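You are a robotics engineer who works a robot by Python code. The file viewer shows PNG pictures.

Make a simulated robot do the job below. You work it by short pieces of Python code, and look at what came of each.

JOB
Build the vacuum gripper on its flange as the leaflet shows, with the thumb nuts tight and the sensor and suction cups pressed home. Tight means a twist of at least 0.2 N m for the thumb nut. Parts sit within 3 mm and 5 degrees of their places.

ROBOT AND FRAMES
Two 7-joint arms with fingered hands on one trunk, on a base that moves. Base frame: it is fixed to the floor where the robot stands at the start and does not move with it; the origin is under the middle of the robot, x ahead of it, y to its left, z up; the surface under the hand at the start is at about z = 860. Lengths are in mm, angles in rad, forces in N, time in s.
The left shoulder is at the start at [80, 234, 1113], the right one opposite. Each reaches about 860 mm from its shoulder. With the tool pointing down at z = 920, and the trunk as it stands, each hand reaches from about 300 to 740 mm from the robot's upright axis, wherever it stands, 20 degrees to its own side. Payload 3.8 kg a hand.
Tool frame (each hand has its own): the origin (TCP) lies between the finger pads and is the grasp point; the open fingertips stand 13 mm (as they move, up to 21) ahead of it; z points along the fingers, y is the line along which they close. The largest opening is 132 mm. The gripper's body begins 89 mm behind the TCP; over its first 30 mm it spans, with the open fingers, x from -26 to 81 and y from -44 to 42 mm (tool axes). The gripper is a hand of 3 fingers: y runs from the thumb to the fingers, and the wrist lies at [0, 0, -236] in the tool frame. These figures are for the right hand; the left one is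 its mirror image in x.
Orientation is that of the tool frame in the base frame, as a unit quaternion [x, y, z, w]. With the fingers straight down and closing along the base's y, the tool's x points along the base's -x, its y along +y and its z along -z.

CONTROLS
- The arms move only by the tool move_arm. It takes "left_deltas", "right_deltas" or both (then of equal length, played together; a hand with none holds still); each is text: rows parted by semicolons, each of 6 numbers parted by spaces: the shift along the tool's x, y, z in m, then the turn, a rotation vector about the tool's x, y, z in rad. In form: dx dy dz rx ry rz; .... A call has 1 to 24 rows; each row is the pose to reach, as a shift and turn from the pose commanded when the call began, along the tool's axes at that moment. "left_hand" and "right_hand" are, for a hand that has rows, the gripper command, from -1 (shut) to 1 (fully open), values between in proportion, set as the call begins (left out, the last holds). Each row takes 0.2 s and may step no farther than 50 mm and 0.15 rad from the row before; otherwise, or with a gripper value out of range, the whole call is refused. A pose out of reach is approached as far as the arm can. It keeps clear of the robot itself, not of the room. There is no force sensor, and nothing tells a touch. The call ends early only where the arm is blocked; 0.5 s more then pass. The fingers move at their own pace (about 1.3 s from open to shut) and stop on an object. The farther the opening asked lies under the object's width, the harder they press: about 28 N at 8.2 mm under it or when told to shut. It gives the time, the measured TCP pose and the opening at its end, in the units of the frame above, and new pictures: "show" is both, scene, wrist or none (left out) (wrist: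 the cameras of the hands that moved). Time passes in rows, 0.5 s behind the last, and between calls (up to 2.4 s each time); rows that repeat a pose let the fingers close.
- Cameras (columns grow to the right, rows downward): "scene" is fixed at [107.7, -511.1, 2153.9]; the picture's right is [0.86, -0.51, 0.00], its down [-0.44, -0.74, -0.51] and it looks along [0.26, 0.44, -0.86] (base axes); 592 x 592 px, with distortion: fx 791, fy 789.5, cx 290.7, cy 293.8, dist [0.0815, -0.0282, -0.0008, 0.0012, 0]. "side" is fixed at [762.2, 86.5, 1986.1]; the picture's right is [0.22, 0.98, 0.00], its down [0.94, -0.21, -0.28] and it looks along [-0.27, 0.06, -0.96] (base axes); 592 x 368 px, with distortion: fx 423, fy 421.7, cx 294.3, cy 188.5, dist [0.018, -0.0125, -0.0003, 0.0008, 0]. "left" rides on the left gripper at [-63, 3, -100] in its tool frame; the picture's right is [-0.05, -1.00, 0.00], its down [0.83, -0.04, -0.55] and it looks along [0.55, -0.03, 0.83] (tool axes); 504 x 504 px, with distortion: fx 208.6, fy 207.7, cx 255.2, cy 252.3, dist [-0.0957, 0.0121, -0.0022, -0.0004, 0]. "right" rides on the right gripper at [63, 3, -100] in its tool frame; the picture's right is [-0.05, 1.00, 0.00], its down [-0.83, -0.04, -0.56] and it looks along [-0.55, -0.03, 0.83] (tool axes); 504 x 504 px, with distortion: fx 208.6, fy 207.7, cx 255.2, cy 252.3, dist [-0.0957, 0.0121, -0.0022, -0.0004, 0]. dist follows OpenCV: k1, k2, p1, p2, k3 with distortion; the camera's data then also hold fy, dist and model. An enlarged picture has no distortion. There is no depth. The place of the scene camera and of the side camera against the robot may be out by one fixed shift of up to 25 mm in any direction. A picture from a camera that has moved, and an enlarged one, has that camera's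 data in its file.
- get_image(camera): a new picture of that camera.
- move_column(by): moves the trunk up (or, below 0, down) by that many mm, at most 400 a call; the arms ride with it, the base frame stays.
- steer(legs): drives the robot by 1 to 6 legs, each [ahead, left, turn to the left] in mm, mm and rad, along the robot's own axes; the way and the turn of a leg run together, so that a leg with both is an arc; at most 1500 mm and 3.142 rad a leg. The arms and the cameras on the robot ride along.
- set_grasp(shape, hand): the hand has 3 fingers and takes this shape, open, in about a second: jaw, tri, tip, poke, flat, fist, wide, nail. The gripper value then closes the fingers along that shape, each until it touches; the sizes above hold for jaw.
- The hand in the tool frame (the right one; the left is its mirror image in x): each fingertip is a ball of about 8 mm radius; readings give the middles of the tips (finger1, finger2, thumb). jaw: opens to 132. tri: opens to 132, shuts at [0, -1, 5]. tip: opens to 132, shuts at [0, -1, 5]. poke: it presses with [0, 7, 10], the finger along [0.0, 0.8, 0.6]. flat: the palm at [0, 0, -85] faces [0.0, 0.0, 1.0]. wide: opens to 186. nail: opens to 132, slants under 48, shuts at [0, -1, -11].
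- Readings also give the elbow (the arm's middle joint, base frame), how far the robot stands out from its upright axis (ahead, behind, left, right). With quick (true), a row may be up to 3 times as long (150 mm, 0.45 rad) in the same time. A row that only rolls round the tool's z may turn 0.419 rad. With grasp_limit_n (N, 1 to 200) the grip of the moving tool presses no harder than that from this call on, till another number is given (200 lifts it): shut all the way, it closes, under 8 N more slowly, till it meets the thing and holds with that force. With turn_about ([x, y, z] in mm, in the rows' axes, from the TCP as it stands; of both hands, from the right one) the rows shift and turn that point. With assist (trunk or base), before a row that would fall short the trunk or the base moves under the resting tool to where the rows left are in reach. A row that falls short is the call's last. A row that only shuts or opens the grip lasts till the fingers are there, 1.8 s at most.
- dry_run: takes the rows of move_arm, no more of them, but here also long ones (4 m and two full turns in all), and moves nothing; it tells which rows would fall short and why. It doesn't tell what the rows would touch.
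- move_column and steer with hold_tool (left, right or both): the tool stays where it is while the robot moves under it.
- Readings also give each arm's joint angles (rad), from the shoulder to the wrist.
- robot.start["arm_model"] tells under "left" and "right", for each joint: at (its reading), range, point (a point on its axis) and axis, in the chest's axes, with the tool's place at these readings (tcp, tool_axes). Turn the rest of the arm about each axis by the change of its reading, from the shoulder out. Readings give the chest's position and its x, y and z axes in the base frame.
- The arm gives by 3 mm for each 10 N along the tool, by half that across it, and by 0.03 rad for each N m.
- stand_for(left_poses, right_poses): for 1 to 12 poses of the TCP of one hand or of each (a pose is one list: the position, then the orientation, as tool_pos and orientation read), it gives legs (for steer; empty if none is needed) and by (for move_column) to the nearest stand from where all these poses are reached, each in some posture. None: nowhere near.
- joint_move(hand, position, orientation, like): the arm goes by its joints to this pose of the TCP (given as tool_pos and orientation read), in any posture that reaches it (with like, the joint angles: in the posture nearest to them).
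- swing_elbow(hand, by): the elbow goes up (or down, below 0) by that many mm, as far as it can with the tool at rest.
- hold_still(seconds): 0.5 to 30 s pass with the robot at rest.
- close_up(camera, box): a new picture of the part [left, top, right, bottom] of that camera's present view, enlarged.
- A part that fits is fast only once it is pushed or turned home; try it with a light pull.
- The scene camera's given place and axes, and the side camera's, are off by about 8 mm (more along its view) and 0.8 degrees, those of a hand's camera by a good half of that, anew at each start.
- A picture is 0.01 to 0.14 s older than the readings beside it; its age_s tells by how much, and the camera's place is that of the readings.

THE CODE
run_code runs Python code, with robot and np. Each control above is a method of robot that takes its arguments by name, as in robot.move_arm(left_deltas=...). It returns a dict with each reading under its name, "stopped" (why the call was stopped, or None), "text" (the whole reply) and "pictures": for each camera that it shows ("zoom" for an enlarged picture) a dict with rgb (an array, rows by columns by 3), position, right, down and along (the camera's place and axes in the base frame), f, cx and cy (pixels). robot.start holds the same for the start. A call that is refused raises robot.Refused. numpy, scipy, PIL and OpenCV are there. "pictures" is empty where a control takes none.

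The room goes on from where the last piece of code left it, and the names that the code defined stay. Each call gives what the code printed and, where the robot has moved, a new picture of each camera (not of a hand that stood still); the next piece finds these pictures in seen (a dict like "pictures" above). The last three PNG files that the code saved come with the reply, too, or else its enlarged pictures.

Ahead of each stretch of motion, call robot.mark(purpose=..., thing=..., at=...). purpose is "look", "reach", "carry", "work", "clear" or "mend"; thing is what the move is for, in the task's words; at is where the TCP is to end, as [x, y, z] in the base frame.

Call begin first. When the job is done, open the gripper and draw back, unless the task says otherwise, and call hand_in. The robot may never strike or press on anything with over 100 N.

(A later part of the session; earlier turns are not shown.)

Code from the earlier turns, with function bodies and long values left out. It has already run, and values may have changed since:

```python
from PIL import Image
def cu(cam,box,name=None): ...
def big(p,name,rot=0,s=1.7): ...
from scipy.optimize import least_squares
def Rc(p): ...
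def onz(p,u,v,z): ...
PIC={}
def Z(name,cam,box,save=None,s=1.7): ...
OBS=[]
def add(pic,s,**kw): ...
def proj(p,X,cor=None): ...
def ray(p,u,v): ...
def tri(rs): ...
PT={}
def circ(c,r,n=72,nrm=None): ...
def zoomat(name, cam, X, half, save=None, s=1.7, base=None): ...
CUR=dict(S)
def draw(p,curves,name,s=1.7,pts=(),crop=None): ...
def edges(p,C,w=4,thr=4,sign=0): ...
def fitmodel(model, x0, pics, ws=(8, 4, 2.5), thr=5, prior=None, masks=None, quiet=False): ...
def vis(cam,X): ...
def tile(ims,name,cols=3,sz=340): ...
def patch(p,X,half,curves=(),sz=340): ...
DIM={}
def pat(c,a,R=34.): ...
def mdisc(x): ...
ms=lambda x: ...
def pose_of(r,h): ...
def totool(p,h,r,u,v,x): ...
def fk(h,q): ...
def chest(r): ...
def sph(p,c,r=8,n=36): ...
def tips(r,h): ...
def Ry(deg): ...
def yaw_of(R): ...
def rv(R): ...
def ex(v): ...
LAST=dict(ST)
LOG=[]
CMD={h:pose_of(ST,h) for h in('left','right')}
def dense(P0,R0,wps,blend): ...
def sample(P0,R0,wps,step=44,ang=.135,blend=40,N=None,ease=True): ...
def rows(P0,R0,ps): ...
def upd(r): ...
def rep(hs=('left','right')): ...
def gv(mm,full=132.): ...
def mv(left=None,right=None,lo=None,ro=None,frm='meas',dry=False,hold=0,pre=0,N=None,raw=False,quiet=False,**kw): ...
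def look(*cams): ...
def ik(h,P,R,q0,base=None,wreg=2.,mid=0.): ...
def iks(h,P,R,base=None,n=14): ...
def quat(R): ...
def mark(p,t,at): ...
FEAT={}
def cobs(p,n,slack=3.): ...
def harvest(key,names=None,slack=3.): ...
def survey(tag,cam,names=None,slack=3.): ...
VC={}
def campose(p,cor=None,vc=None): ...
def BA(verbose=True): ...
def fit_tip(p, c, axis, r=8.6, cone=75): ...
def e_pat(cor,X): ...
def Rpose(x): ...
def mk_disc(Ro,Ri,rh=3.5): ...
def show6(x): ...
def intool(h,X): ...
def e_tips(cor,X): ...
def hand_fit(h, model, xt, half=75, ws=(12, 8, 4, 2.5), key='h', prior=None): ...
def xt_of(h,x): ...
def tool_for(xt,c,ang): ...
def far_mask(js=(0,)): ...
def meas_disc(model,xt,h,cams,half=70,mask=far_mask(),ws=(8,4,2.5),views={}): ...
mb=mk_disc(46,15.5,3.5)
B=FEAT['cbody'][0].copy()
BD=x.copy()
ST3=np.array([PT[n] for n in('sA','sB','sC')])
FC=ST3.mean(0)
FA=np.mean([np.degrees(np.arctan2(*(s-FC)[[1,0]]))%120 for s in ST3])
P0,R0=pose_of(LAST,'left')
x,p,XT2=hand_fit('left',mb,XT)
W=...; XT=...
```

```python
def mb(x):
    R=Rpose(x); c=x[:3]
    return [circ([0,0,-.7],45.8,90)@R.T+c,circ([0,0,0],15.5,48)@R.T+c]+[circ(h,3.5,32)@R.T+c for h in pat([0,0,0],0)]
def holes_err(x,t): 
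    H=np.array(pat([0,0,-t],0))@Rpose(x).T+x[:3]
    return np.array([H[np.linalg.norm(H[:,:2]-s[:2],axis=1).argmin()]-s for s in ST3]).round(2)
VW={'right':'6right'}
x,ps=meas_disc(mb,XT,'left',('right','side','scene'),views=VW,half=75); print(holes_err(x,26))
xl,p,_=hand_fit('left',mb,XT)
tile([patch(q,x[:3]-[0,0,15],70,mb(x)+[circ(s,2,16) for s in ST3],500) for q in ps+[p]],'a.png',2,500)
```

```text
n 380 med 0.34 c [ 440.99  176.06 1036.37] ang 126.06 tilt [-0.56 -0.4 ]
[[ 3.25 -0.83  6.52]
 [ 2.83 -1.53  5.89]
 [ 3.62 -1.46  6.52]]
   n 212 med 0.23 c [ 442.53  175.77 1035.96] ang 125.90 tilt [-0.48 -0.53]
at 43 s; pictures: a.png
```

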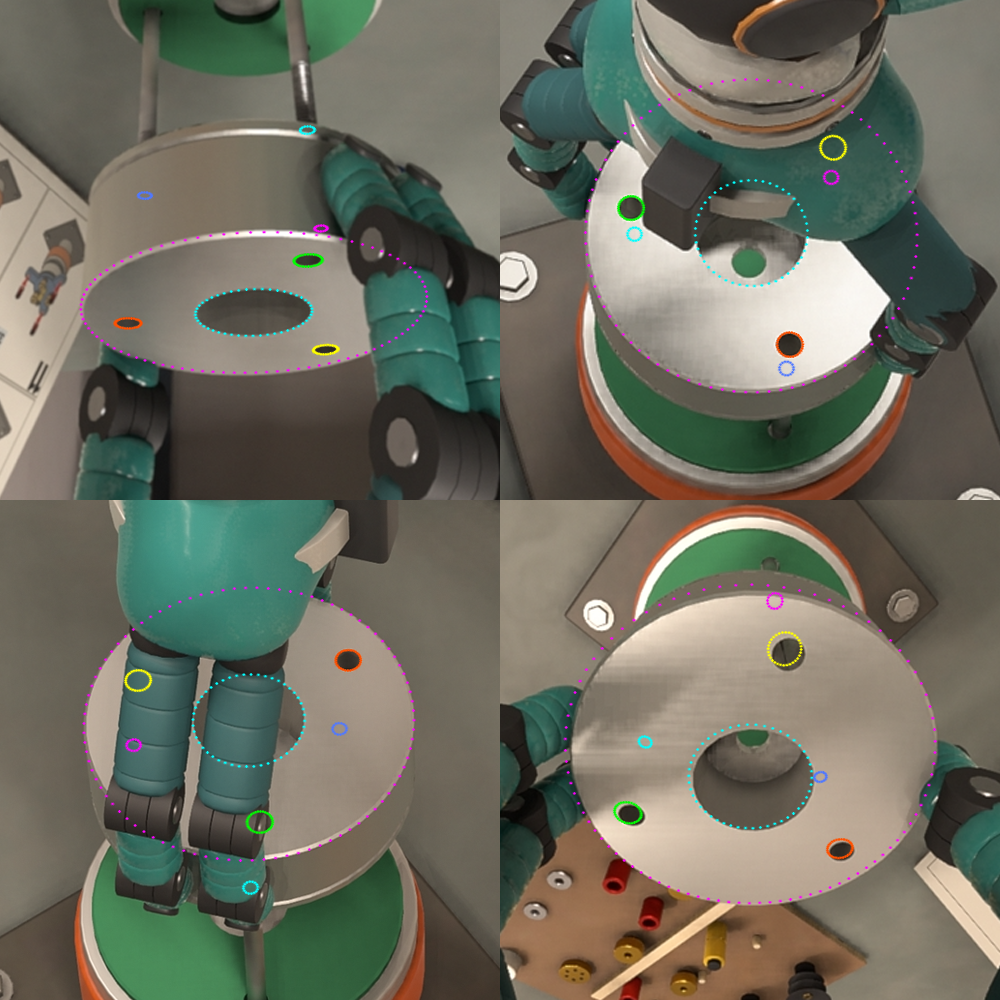

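```python
def errlog():
    C={'right':(np.array([DIM['g2'][0],DIM['g2'][1],945.]),Ry(169)),'left':(np.array([592,143,987.6]),Ry(90))}; qp={}
    for a,r in LOG:
        for h in C:
            if h+'_deltas' in a:
                v=np.array(a[h+'_deltas'].split(';')[-1].split(),float); P,R=C[h]; C[h]=(P+R@v[:3]*1000,R@ex(v[3:]))
                Pm,Rm=pose_of(r,h); q=np.array(r[h+'_joint angles'])
                print(h[0],'d',(R@v[:3]*1000).round(),'err',(Pm-C[h][0]).round(1),np.degrees(rv(Rm@C[h][1].T)).round(2),'dq',(q-qp.get(h,q)).round(3),r['chest position']); qp[h]=q
errlog()
```

```text
r d [  2.   1. -47.] err [ 0.4  1.3 -0.2] [-0.15  0.18  0.09] dq [0. 0. 0. 0. 0. 0. 0.] [32.6, -0.2, 1105.9]
l d [-172.  232.   42.] err [-1.3  1.3 -0.2] [-0.15 -0.18  0.07] dq [0. 0. 0. 0. 0. 0. 0.] [32.6, -0.2, 1105.9]
r d [ -2.  -2. -18.] err [-0.8 -0.1  0.1] [ 0.16 -0.02  0.06] dq [-0.035 -0.002 -0.019  0.018 -0.056 -0.026  0.016] [32.6, -0.2, 1105.9]
r d [0. 0. 0.] err [-0.7 -0.   0. ] [ 0.16 -0.02  0.06] dq [0. 0. 0. 0. 0. 0. 0.] [32.7, -0.2, 1105.9]
r d [ 67. 255. 134.] err [-0.7  0.3  0.3] [-0.07  0.1  -0.1 ] dq [ 0.337 -0.773  0.112 -1.13   0.281  0.258 -0.151] [29.4, 0.0, 1109.8]
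r d [ -54. -259. -125.] err [-0.9  0.6 -0.3] [ 0.03 -0.14 -0.04] dq [-0.375  0.78  -0.061  1.088 -0.273 -0.209 -0.214] [29.6, 0.1, 1109.4]
r d [ -0.  -1. -13.] err [ 0.2 -0.7 -0.6] [ 0.13 -0.37 -0.07] dq [-0.027 -0.005 -0.016  0.001 -0.034 -0.016  0.003] [29.6, 0.2, 1109.4]
r d [0. 0. 0.] err [ 0.4 -0.8 -0.4] [ 0.13 -0.37 -0.07] dq [0.    0.    0.    0.    0.    0.    0.002] [29.5, 0.2, 1109.4]
r d [ 0.  0. 30.] err [ 0.5 -1.3 -0.9] [-0.16  0.34  0.01] dq [ 0.07   0.023  0.026 -0.01   0.096  0.031 -0.026] [31.2, -0.3, 1107.8]
r d [ 53. 258. 109.] err [-0.7  0.6 -0. ] [-0.24 -0.08  0.08] dq [ 0.314 -0.732  0.079 -0.955  0.169  0.131 -0.012] [31.0, -0.6, 1108.2]
r d [-0.  1. -8.] err [0.3 0.4 0.1] [ 0.16 -0.16 -0.13] dq [ 0.007 -0.042 -0.021 -0.052  0.003  0.035 -0.007] [30.8, -0.1, 1108.2]
r d [  0.  -0. -13.] err [ 0.5 -0.8 -0.4] [-0.09  0.09  0.03] dq [-0.019 -0.008 -0.012  0.007 -0.01  -0.014  0.003] [31.1, -0.3, 1108.2]
r d [  0.   1. -37.] err [ 1.5 -1.7  1. ] [-0.09 -0.24 -0.13] dq [-0.052 -0.009 -0.035  0.035 -0.042 -0.057  0.021] [31.4, -0.4, 1108.2]
r d [  10. -210.   76.] err [ 0.8  0.1 -1. ] [ 0.32 -0.16 -0.13] dq [-0.061  0.644  0.099  0.541  0.094  0.117 -0.08 ] [29.2, -0.1, 1111.1]
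l d [ 163.  133. -126.] err [ 38.7 172.2  -0.3] [-0.17 -0.02 -0.09] dq [-0.342 -0.433 -0.112 -0.975 -0.059 -0.242 -0.428] [70.2, 171.6, 1110.6]
l d [ -1.  -0. -23.] err [ 38.4 172.1  -0.7] [-0.26  0.04 -0.25] dq [-0.046 -0.009  0.     0.01   0.002 -0.049  0.006] [70.3, 171.7, 1110.6]
l d [0. 0. 0.] err [ 38.7 172.   -0.7] [-0.17 -0.02 -0.25] dq [0.    0.    0.    0.002 0.    0.    0.001] [70.4, 171.7, 1110.6]
l d [-3. -0. 24.] err [ 38.2 171.2  -1.5] [-0.17 -0.02 -0.09] dq [ 0.041  0.026  0.011  0.021 -0.011  0.047  0.009] [70.4, 171.9, 1110.6]
l d [-178. -503.  124.] err [ 38.4 170.9  -1.3] [-0.14  0.17  0.3 ] dq [ 0.502 -0.558  0.155  0.845  0.15   0.052  1.904] [70.7, 171.1, 1112.7]
at 43 s; pictures: none, as the robot has not moved
```

```python
XT=xt_of('left',x); T,RT=tool_for(XT,FC+[0,0,26+1.8],FA+120)
r=mv(left=[(T,RT)],N=2)
x,ps=meas_disc(mb,XT,'left',('right','side','scene'),views=VW,half=75); print(holes_err(x,26))
tile([patch(q,x[:3]-[0,0,15],70,mb(x)+[circ(s,2,16) for s in ST3],340) for q in ps],'a.png',3,340)
```

```text
left [ 437.6  177.5 1025.5] yaw 224.46 tilt [-0.08  0.41] open 82.1 jaw q [ 2.35  0.82 -1.44  1.87 -1.12  1.5   2.3 ]
t 43.8 stopped None
   n 365 med 0.32 c [ 437.81  177.51 1032.71] ang 125.03 tilt [ 0.01 -0.19]
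[[ 0.04  0.27  2.77]
 [ 0.05  0.54  2.58]
 [-0.21  0.5   2.59]]
at 44 s; pictures: scene, left, side, a.png
```

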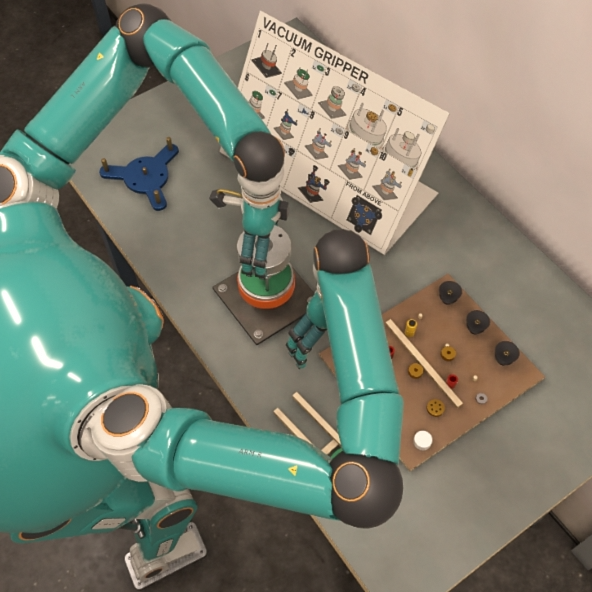

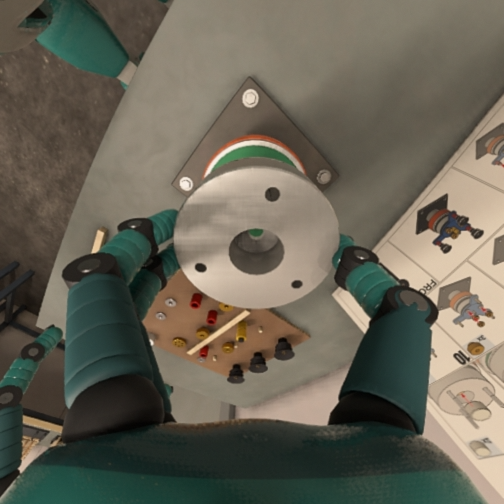

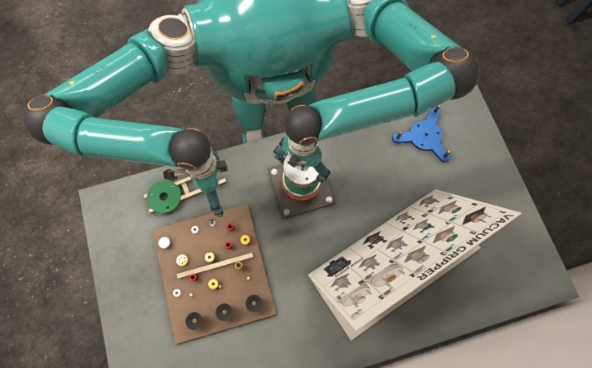

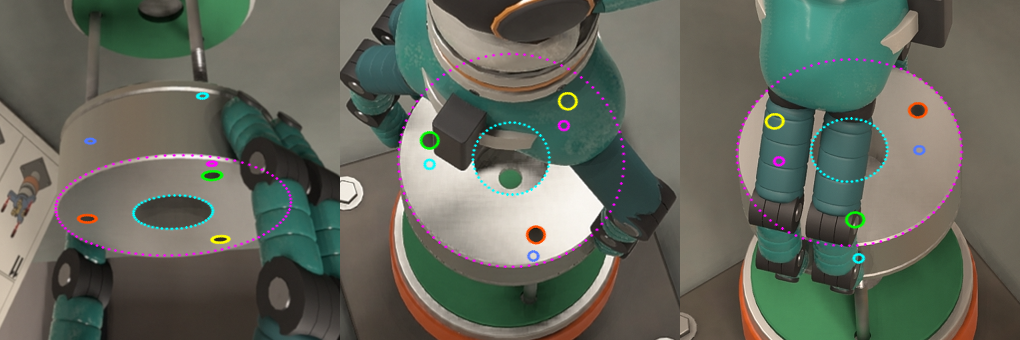

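```python
XT=xt_of('left',x); P0,R0=pose_of(LAST,'left')
mark('carry','grey body',[P0[0],P0[1],961])
r=mv(left=[(P0+[0,-.4,-11],R0)],step=4)
x,ps=meas_disc(mb,XT,'left',('right','side','scene'),views=VW,half=75); print(holes_err(x,26),xt_of('left',x)[0]-XT[0])
tile([patch(q,x[:3]-[0,0,15],70,mb(x)+[circ(s,2,16) for s in ST3],340) for q in ps],'a.png',3,340)
```

```text
left [ 437.8  176.6 1013.9] yaw 224.46 tilt [-0.08  0.41] open 82.0 jaw q [ 2.33  0.82 -1.45  1.88 -1.14  1.48  2.31]
t 44.7 stopped None
   n 371 med 0.42 c [ 437.73  176.89 1021.01] ang 124.96 tilt [ 0.07 -0.36]
[[ 0.04 -0.36 -8.83]
 [ 0.09 -0.03 -9.15]
 [-0.25 -0.07 -9.18]] [-0.39660537  0.00134144  0.10309409]
at 45 s; pictures: scene, left, side, a.png
```

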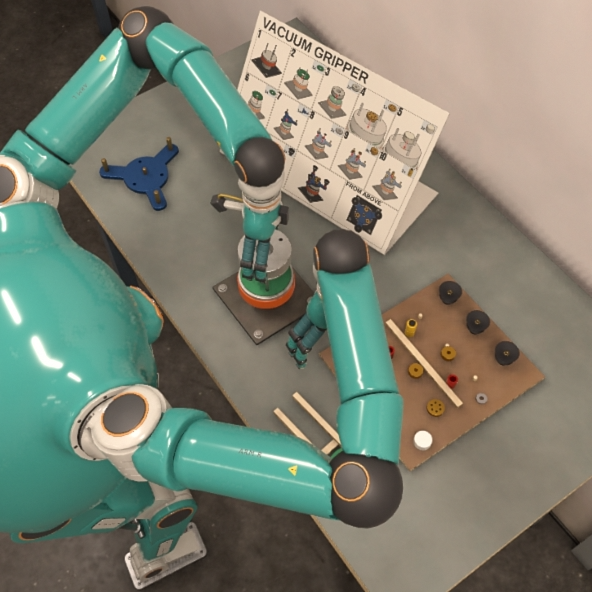

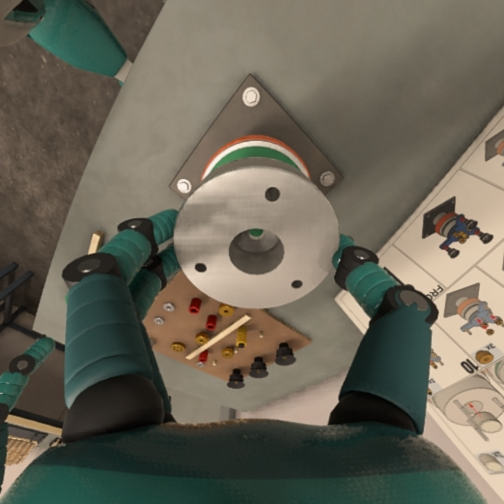

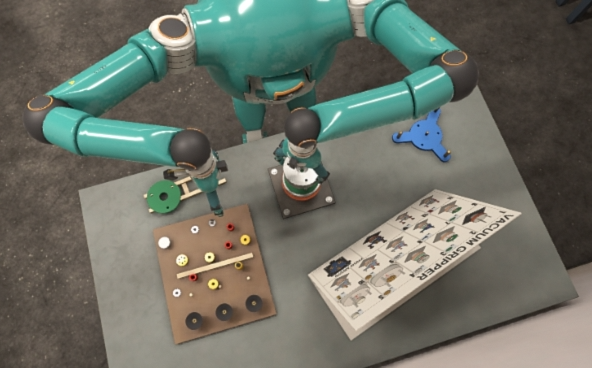

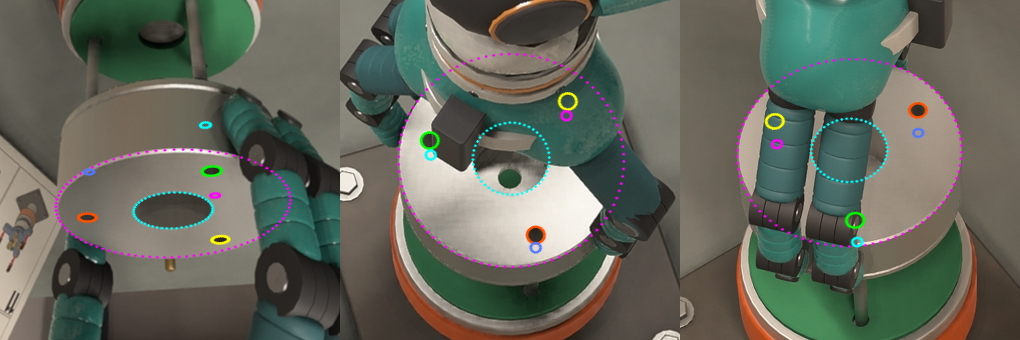

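```python
XT=xt_of('left',x); P0,R0=pose_of(LAST,'left')
r=mv(left=[(P0+[0,.1,-52.2],R0)],step=9)
x,ps=meas_disc(mb,XT,'left',('right','side','scene'),views=VW,half=75); print(holes_err(x,26),xt_of('left',x)[0]-XT[0])
tile([patch(q,x[:3]-[0,0,5],70,mb(x)+[circ(s,2,16) for s in ST3],500) for q in ps],'a.png',2,500)
```

```text
left [439.4 176.7 962.5] yaw 224.61 tilt [-0.02  0.26] open 82.0 jaw q [ 2.26  0.79 -1.52  1.93 -1.23  1.39  2.34]
t 46.5 stopped None
   n 331 med 0.3 c [438.48 177.22 970.85] ang 125.06 tilt [0.28 0.09]
[[  0.58   0.12 -59.25]
 [  0.58   0.36 -59.06]
 [  0.35   0.33 -59.35]] [-0.74400988  0.45014565 -1.23625951]
at 47 s; pictures: scene, left, side, a.png
```

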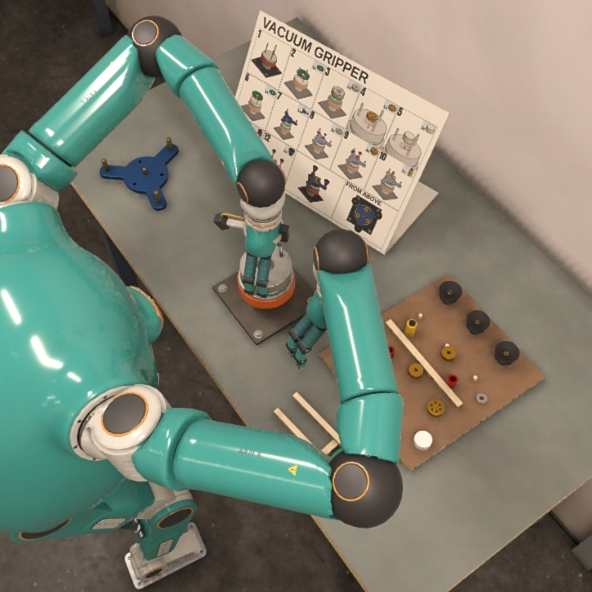

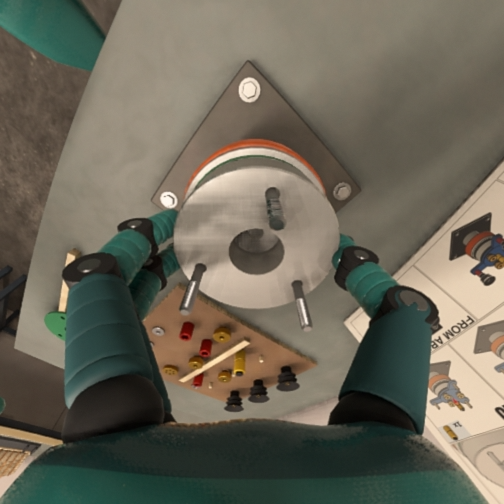

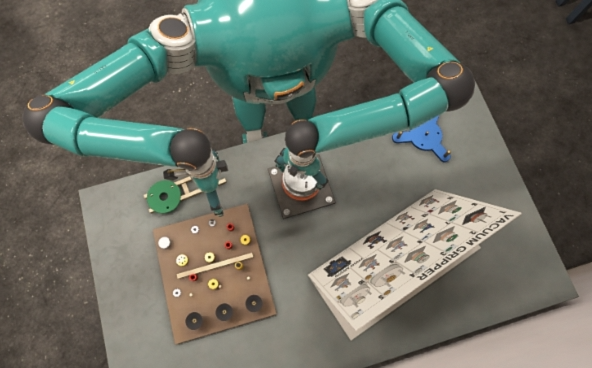

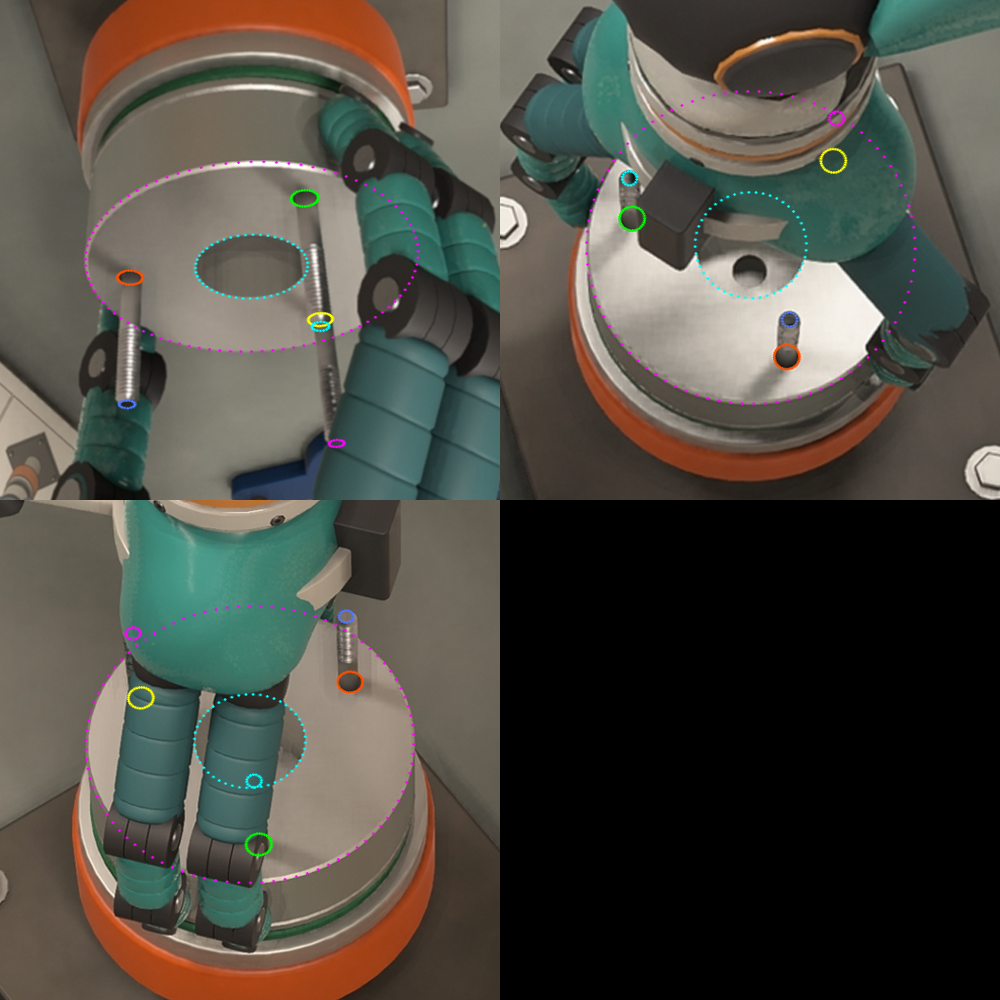

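```python
P0,R0=pose_of(LAST,'left')
mark('clear','grey body',[420,365,1030])
r=mv(left=[(P0+[0,0,80],R0),([420,365,1030],190)],lo=gv(116),pre=2,grasp_limit_n=200)
mark('reach','brass strainer',FEAT['cstrn'][0])
r=upd(robot.set_grasp(shape='nail',hand='right')); rep(); print(LAST['right_fingertips'])
look()
ps=[zoomat('m'+c,c,[*FC[:2],975],75) for c in('left','right','side','scene')]
x=fitmodel(mb,[*FC[:2],970.6,np.radians(FA),0,0],ps[1:],masks=far_mask()); show6(x); BODY=x
tile([patch(q,[*FC[:2],970],75,mb(x),500) for q in ps],'a.png',2,500)
Pr=pose_of(LAST,'right')[0]; zoomat('b','left',Pr+[0,0,30],110,'b.png');zoomat('c','scene',Pr+[0,0,30],110,'c.png');
```

```text
left [ 418.2  364.1 1030.1] yaw 190.07 tilt [0.24 0.1 ] open 115.7 jaw q [ 2.21  1.43 -1.35  2.2  -1.12  1.6   1.44]
t 50.0 stopped None
left [ 418.3  363.8 1030.3] yaw 190.14 tilt [0.07 0.09] open 115.7 jaw q [ 2.21  1.43 -1.35  2.2  -1.12  1.6   1.44]
right [ 445.5  -32.1 1033. ] yaw 180.00 tilt [-0.08  0.24] open 131.9 nail q [ 2.09  1.4  -1.23  2.1  -1.15  1.67  1.2 ]
t 50.9 stopped None
[[12.3, 74.7, 6.1], [-11.9, 73.4, 4.9], [-0.5, -75.0, 3.9]]
   n 467 med 0.31 c [438.57 177.15 970.64] ang 5.04 tilt [-0.45 -0.17]
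at 51 s; pictures: scene, right, left, side, a.png, b.png, c.png
```

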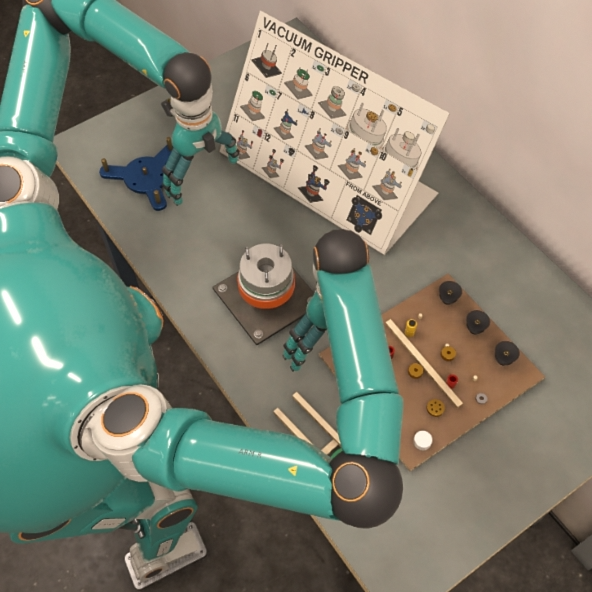

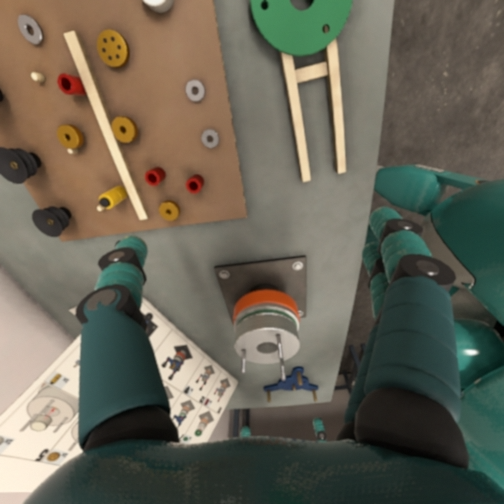

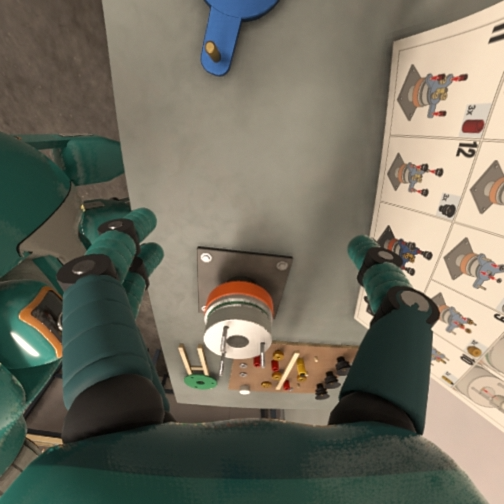

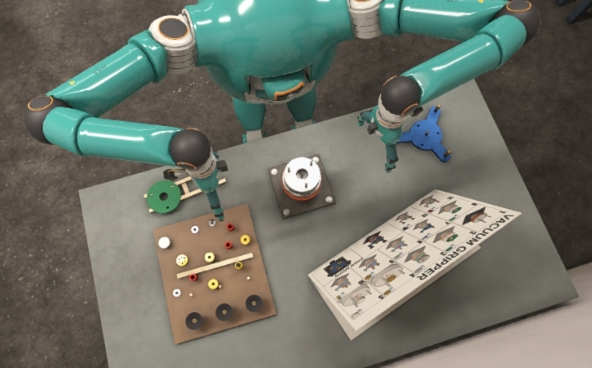

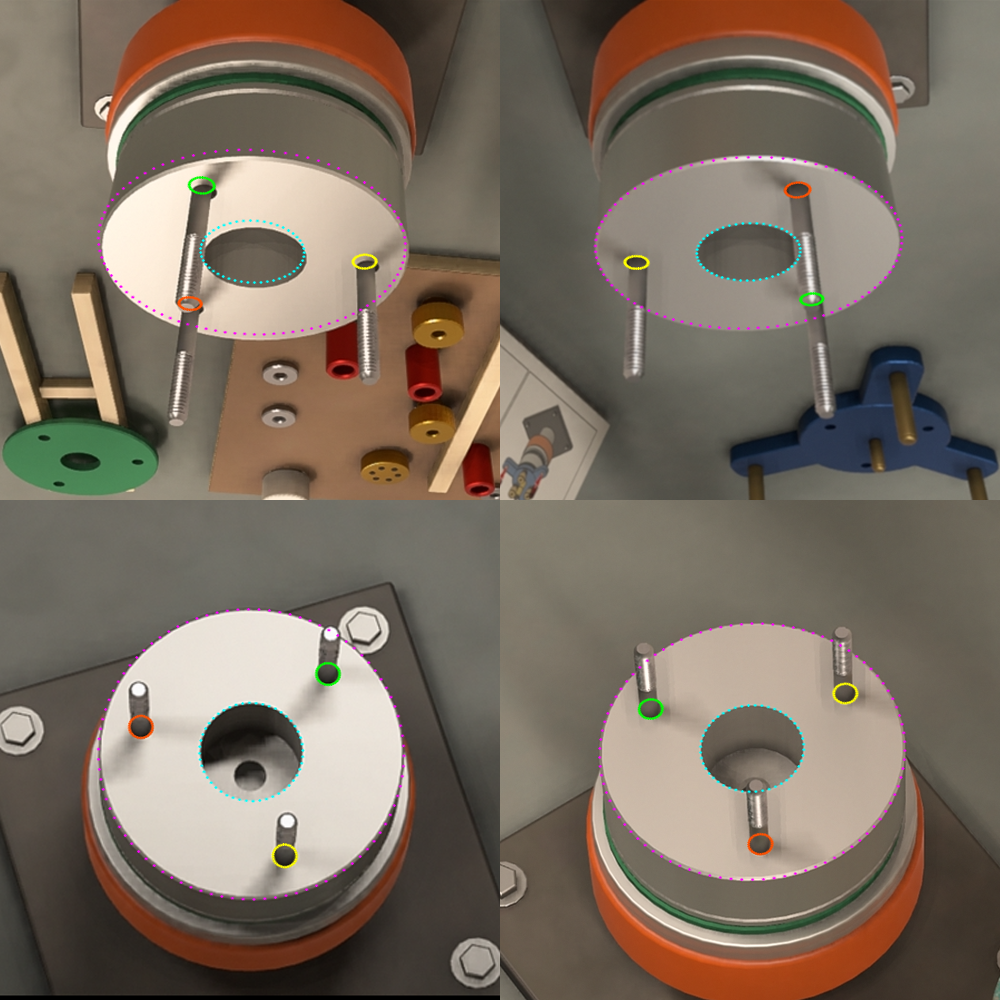

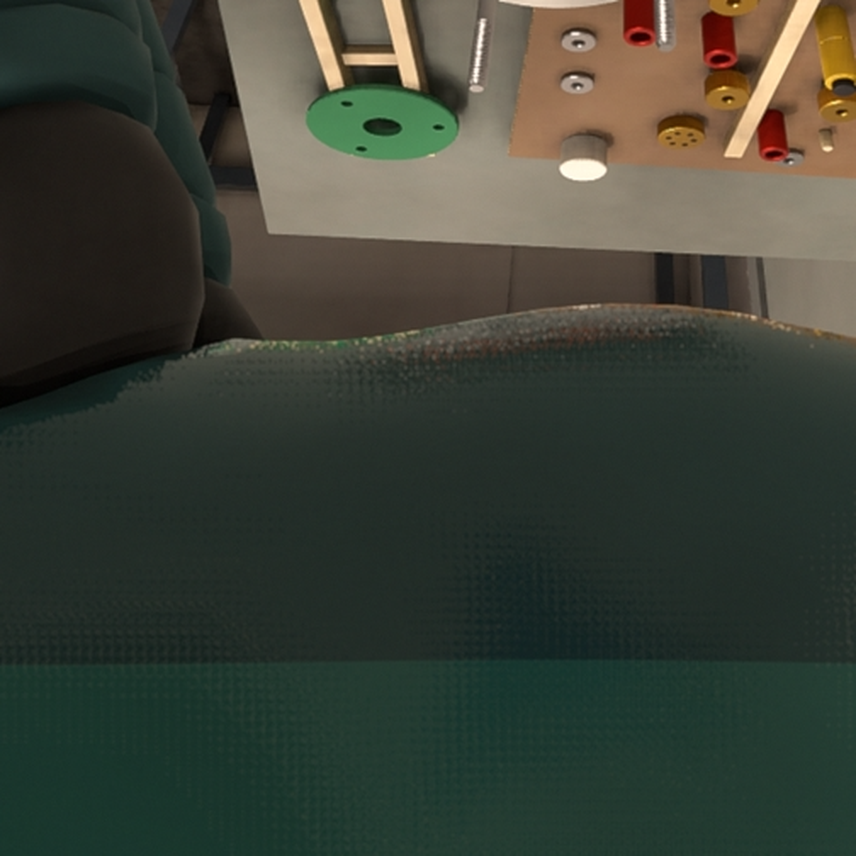

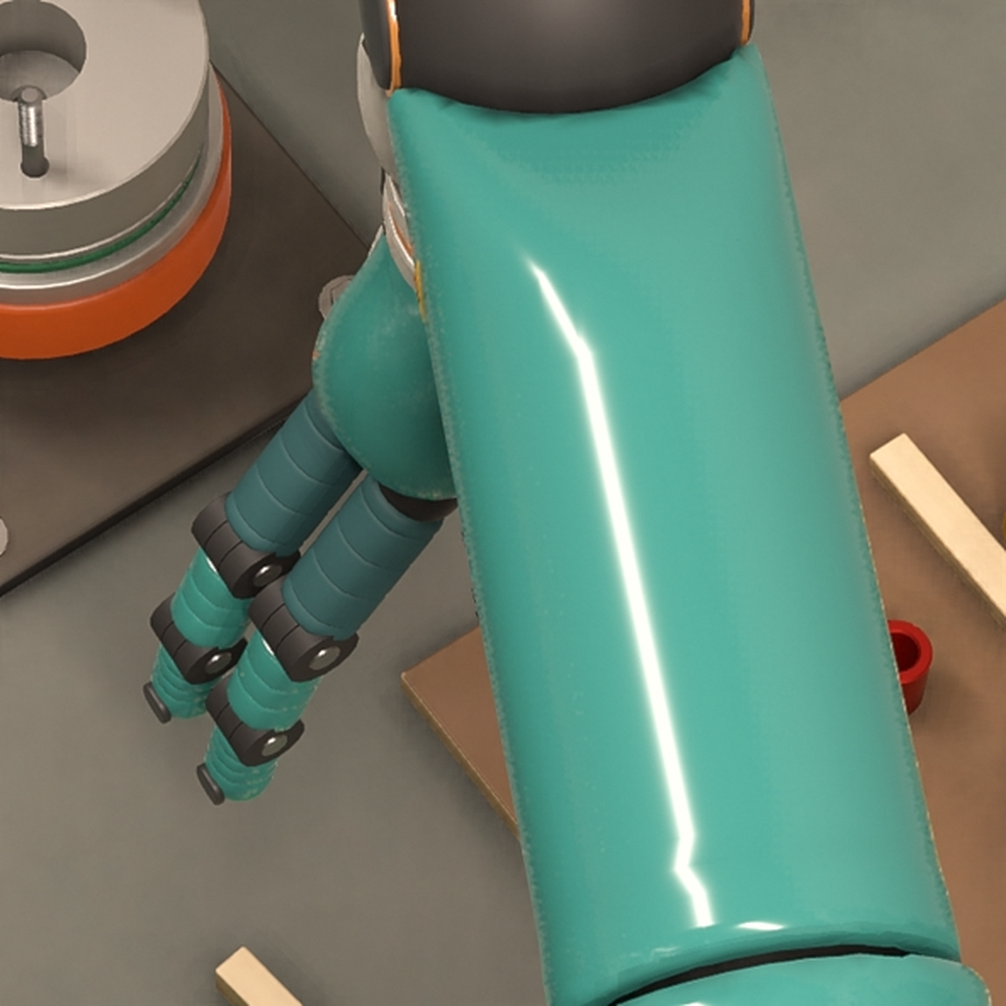

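```python
D=PIC['D0t']
RAIL=np.array([onz(D,u/2.3,v/2.3,876) for u,v in[(461,424),(891,302),(898,326),(468,449)]]); print(RAIL.round())
PEGS=np.array([onz(D,u/2.3,v/2.3,879) for u,v in[(871,447),(708,494),(542,541)]]); print(PEGS.round())
print('rail z',tri([ray(D,891/2.3,302/2.3),ray(PIC['L0t'],139/1.7,399/1.7)]),'peg',tri([ray(D,871/2.3,447/2.3),ray(PIC['L0t'],343/1.7,120/1.7)]))
s=FEAT['cstrn'][0].copy()
r=mv(right=[([s[0]-10,s[1]+10,960],255),([s[0],s[1],910],265)],ro=gv(42)); print(LAST['right_fingertips']); look()
zoomat('a','right',s+[0,0,20],70,'a.png'); zoomat('b','left',s+[0,0,50],70,'b.png');zoomat('c','side',s+[0,0,30],70,'c.png');
```

```text
[[ 608. -186.  876.]
 [ 593.   13.  876.]
 [ 605.   14.  876.]
 [ 620. -184.  876.]]
[[ 656.   -7.  879.]
 [ 661.  -82.  879.]
 [ 666. -157.  879.]]
rail z [593.55405133  12.79981614 878.30744381] peg [655.93623513  -7.2233332  879.09810208]
right [ 574.4 -168.   910.2] yaw 264.96 tilt [-0.34  0.13] open 40.0 nail q [ 1.75  1.41 -1.29  1.62 -1.42  1.52 -0.87]
t 54.1 stopped None
[[11.7, 29.4, -10.3], [-11.5, 29.2, -9.6], [0.4, -29.9, -11.8]]
at 54 s; pictures: scene, right, side, a.png, b.png, c.png
```

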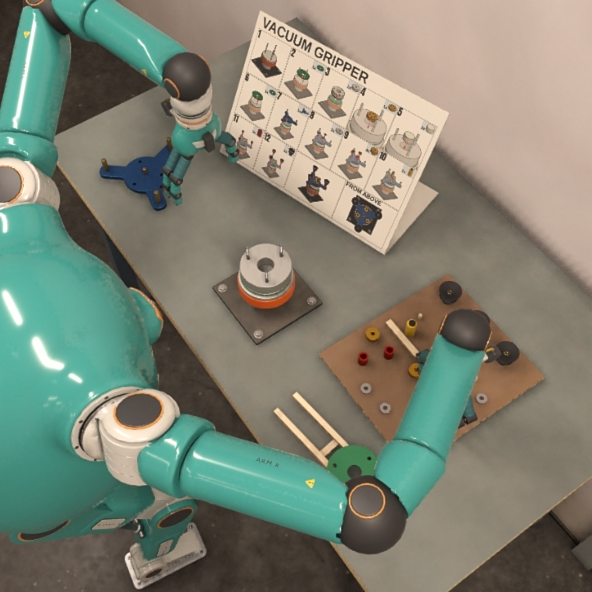

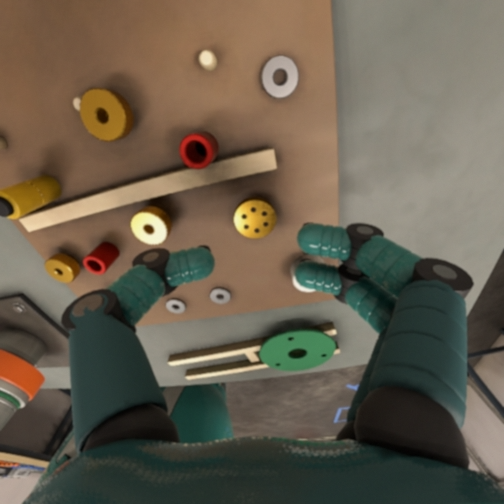

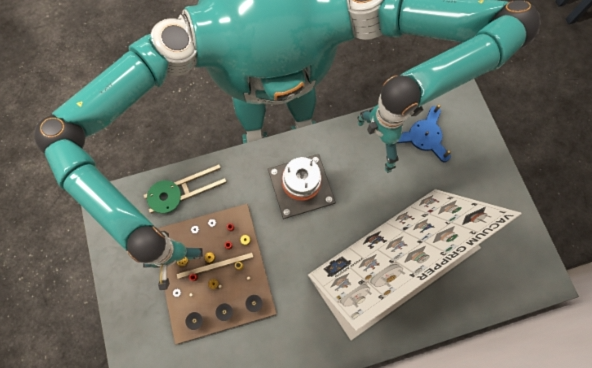

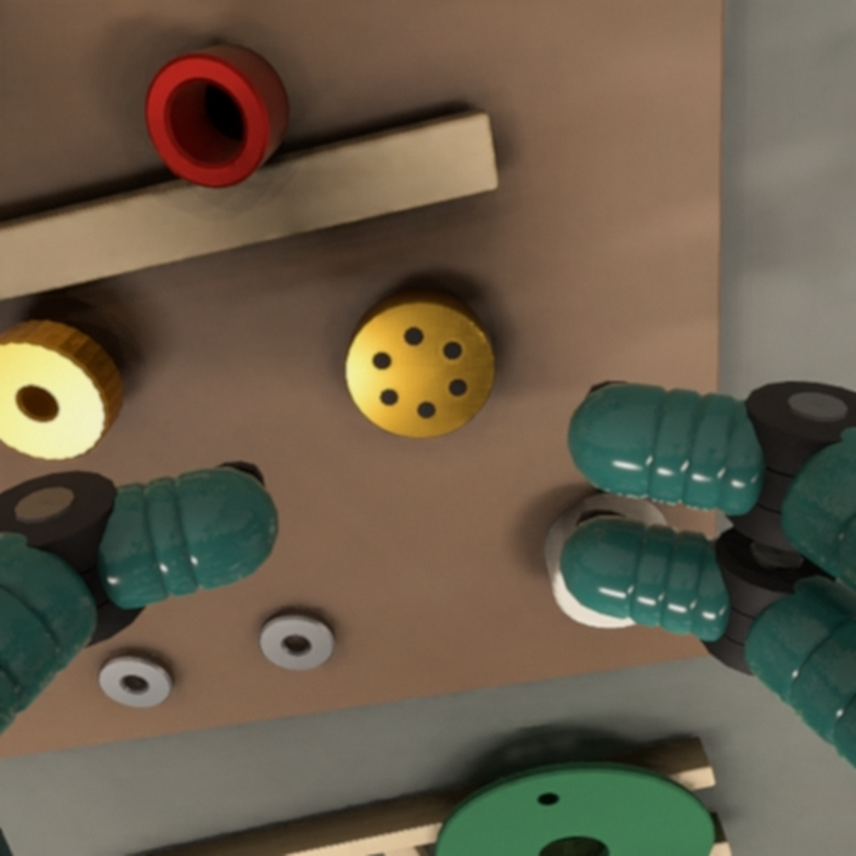

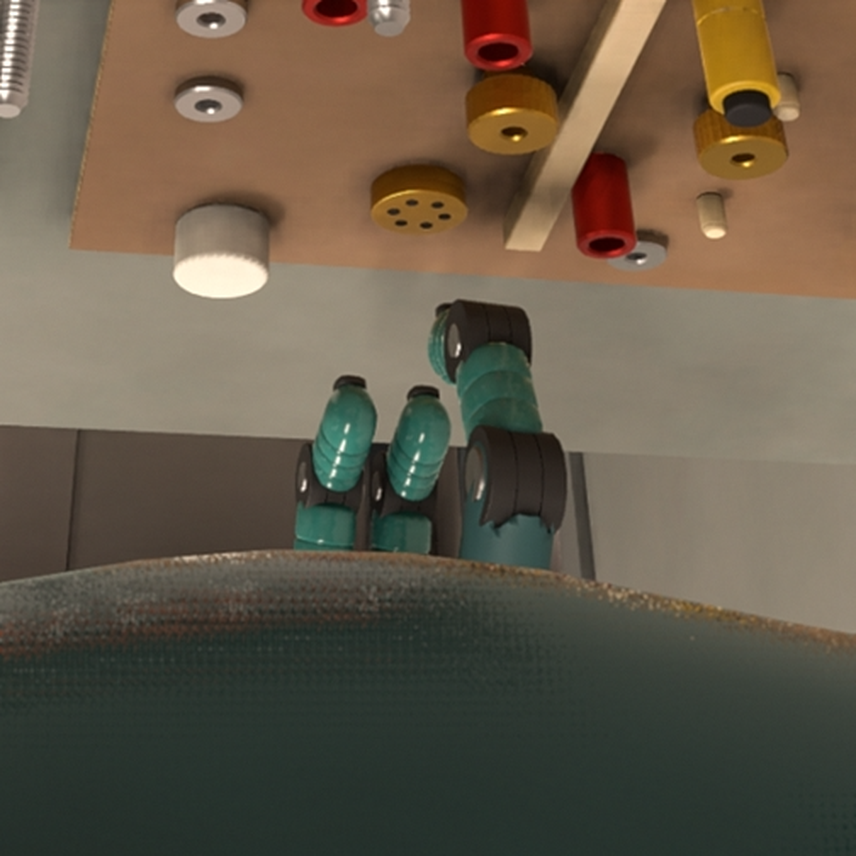

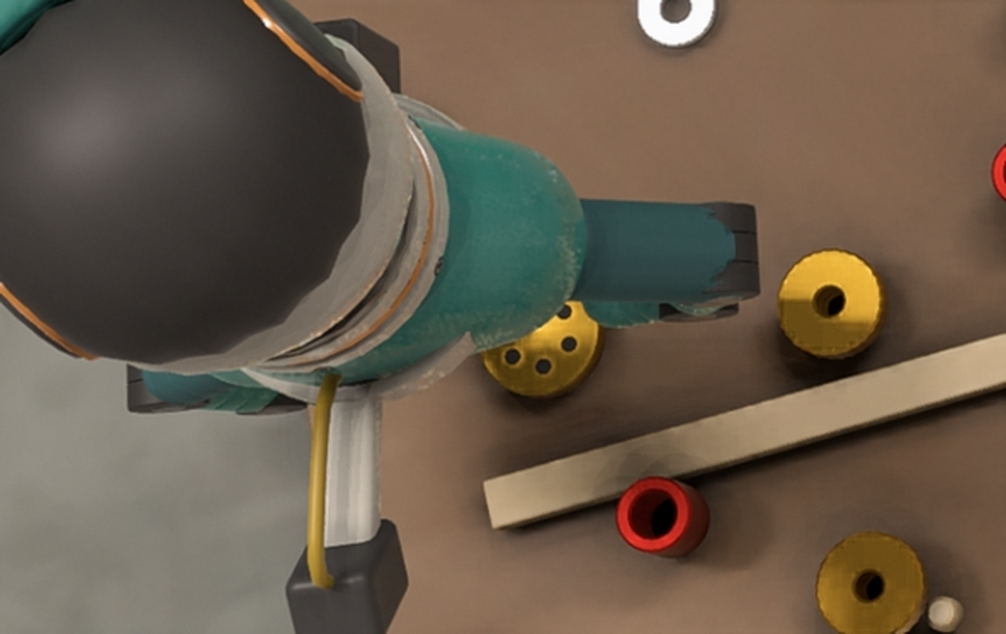

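```python
pa=PIC['a']
for n,uv,xx in [('f dip',(818,403),22),('th dip',(45,503),11)]: print(n,totool(pa,'right',LAST,uv[0]/1.7,uv[1]/1.7,xx).round(1))
for n,uv,xx in [('f pip',(443,274),24),('th pip',(88,305),13)]: print(n,totool(CUR['right'],'right',LAST,*uv,xx).round(1))
P,R=pose_of(LAST,'right'); T=tips(LAST,'right')
p1=zoomat('a','left',(T[0]+T[1])/2+[0,0,12],25); p2=zoomat('b','right',(T[0]+T[1])/2+R@[0,12,-8],30); p3=zoomat('c','scene',(T[0]+T[1])/2+[0,0,12],40)
c=(T[0]+T[1])/2+[0,0,10]
Image.fromarray(patch(p1,c,35,[sph(p1,t) for t in T],900)).save('a.png'); draw(p2,[sph(p2,t) for t in T],'b.png',1.8); Image.fromarray(patch(p3,c,60,[sph(p3,t) for t in T],800)).save('c.png')
```

```text
f dip [ 22.   46.9 -21.4]
th dip [ 11.  -51.1 -18.7]
f pip [ 24.   56.3 -55.1]
th pip [ 13.  -61.1 -51.5]
at 54 s; pictures: a.png, b.png, c.png
```

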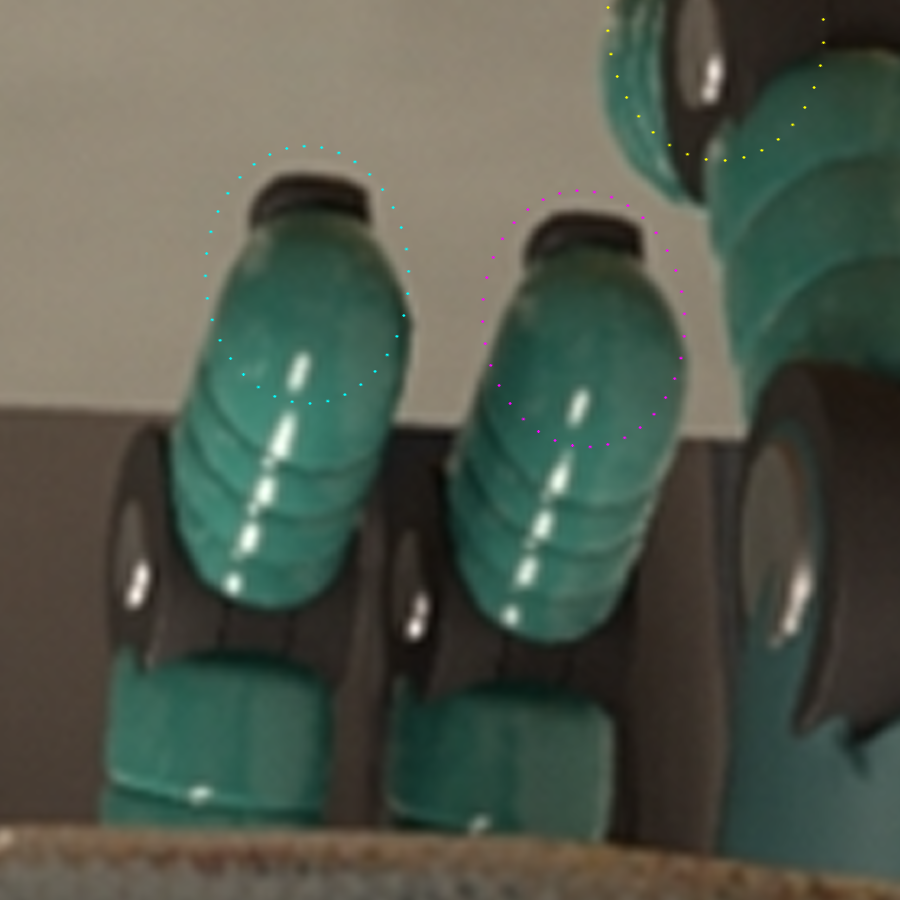

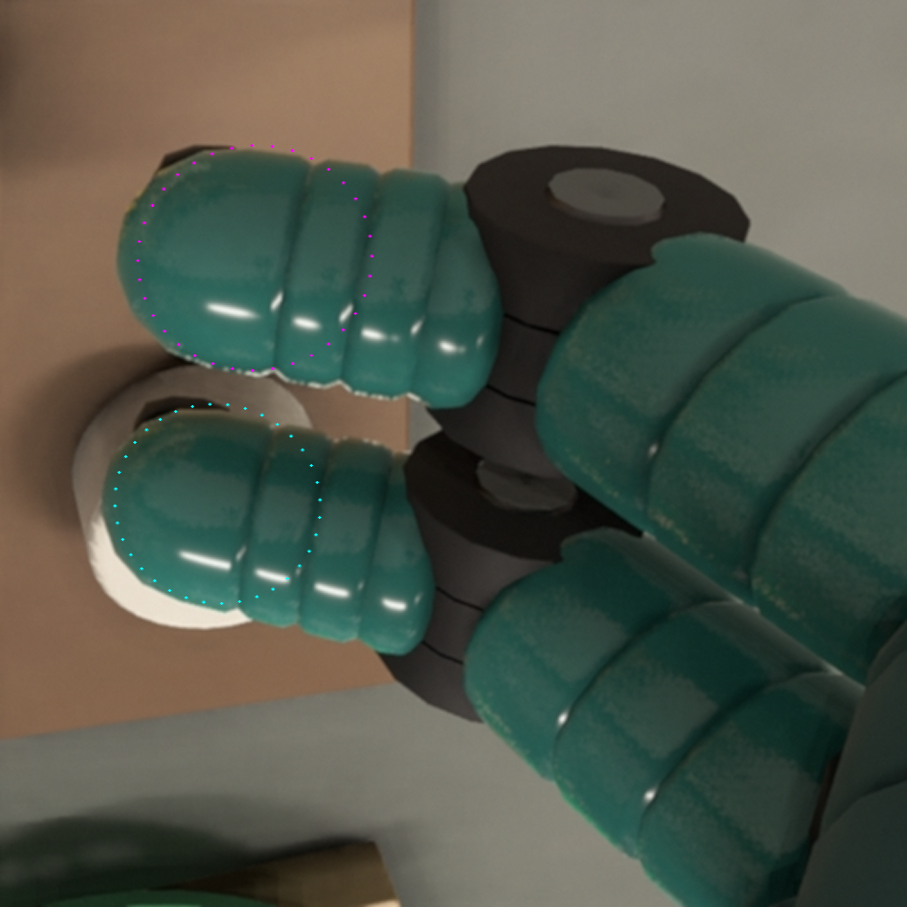

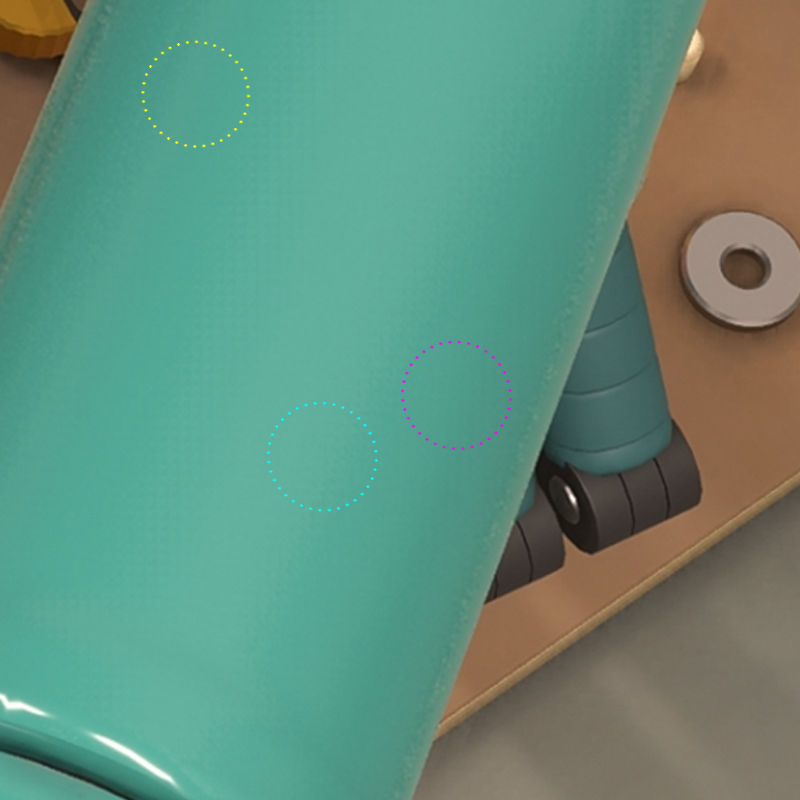

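```python
for n in('cbody','cbody0','cbody1','cbody2','cgk'): FEAT.pop(n,None)
FEAT['cbore']=[BODY[:3].copy(),15.5]
import inspect
def register(tag,cam,names,extra=(),slack=3.):
    # pose correction of one hand-camera view against known features
    n0=len(OBS); survey(tag,cam,names,slack); ob=OBS[n0:]+list(extra); v=tag+cam
    def f(d):
        r=[]
        for k,n,u,w in ob:
            p=PIC[k]; X=FEAT[n][0] if n in FEAT else PT[n]; sc=p['f']/np.linalg.norm(X-p['position'])
            o,R=campose(p,None,{v:d}); Y=R@(X-o); r+=list((p['f']*Y[:2]/Y[2]+[p['cx'],p['cy']]-[u,w])/np.hypot(.4,.15*sc))
        return np.r_[r,d/np.array([.6]*3+[.003]*3)]
    s=least_squares(f,np.zeros(6),loss='soft_l1'); VC[v]=s.x; print('  VC',s.x[:3].round(2),np.degrees(s.x[3:]).round(2),'res',np.abs(s.fun[:-6]).max().round(1)); return v
survey('0','side',['cbore']);survey('0','scene',['cbore'])
vl=register('7','left',['cbore','cg1','cg10','cg11','cfilt','cnut1','cw1','cw2','cstrn','cnut2'])
vr=register('7','right',['cstrn','cw3','cnut2','cnut3','csl3','cw2','cw1','cnut1','cg1'])
p=zoomat('a','right',s,40); ms1=lambda x:[circ([x[0],x[1],x[2]],x[3],48)]
print(fitmodel(ms1,[*s,14.7],[p],masks=far_mask(),prior=[5,5,.01,1]).round(2),s)
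p1['view']=vl
Image.fromarray(patch(p1,c,35,[sph(p1,t) for t in T],500)).save('a.png')
```

```text
0 side ['cbore']
0 scene ['cbore']
7 left ['cbore', 'cg1', 'cg10', 'cg11', 'cfilt', 'cw1', 'cstrn']
  VC [-0.52 -1.16 -0.18] [-0.12  0.08  0.03] res 2.6
7 right ['cstrn', 'cw3', 'cnut2', 'cnut3', 'csl3', 'cw2', 'cw1', 'cnut1', 'cg1']
  VC [0.71 1.19 0.57] [ 0.19 -0.13  0.03] res 12.3
   n 31 med 0.17 [ 577.66 -167.16  877.5    14.55] [ 575.55633514 -167.82827052  877.50095219]
at 54 s; pictures: a.png
```

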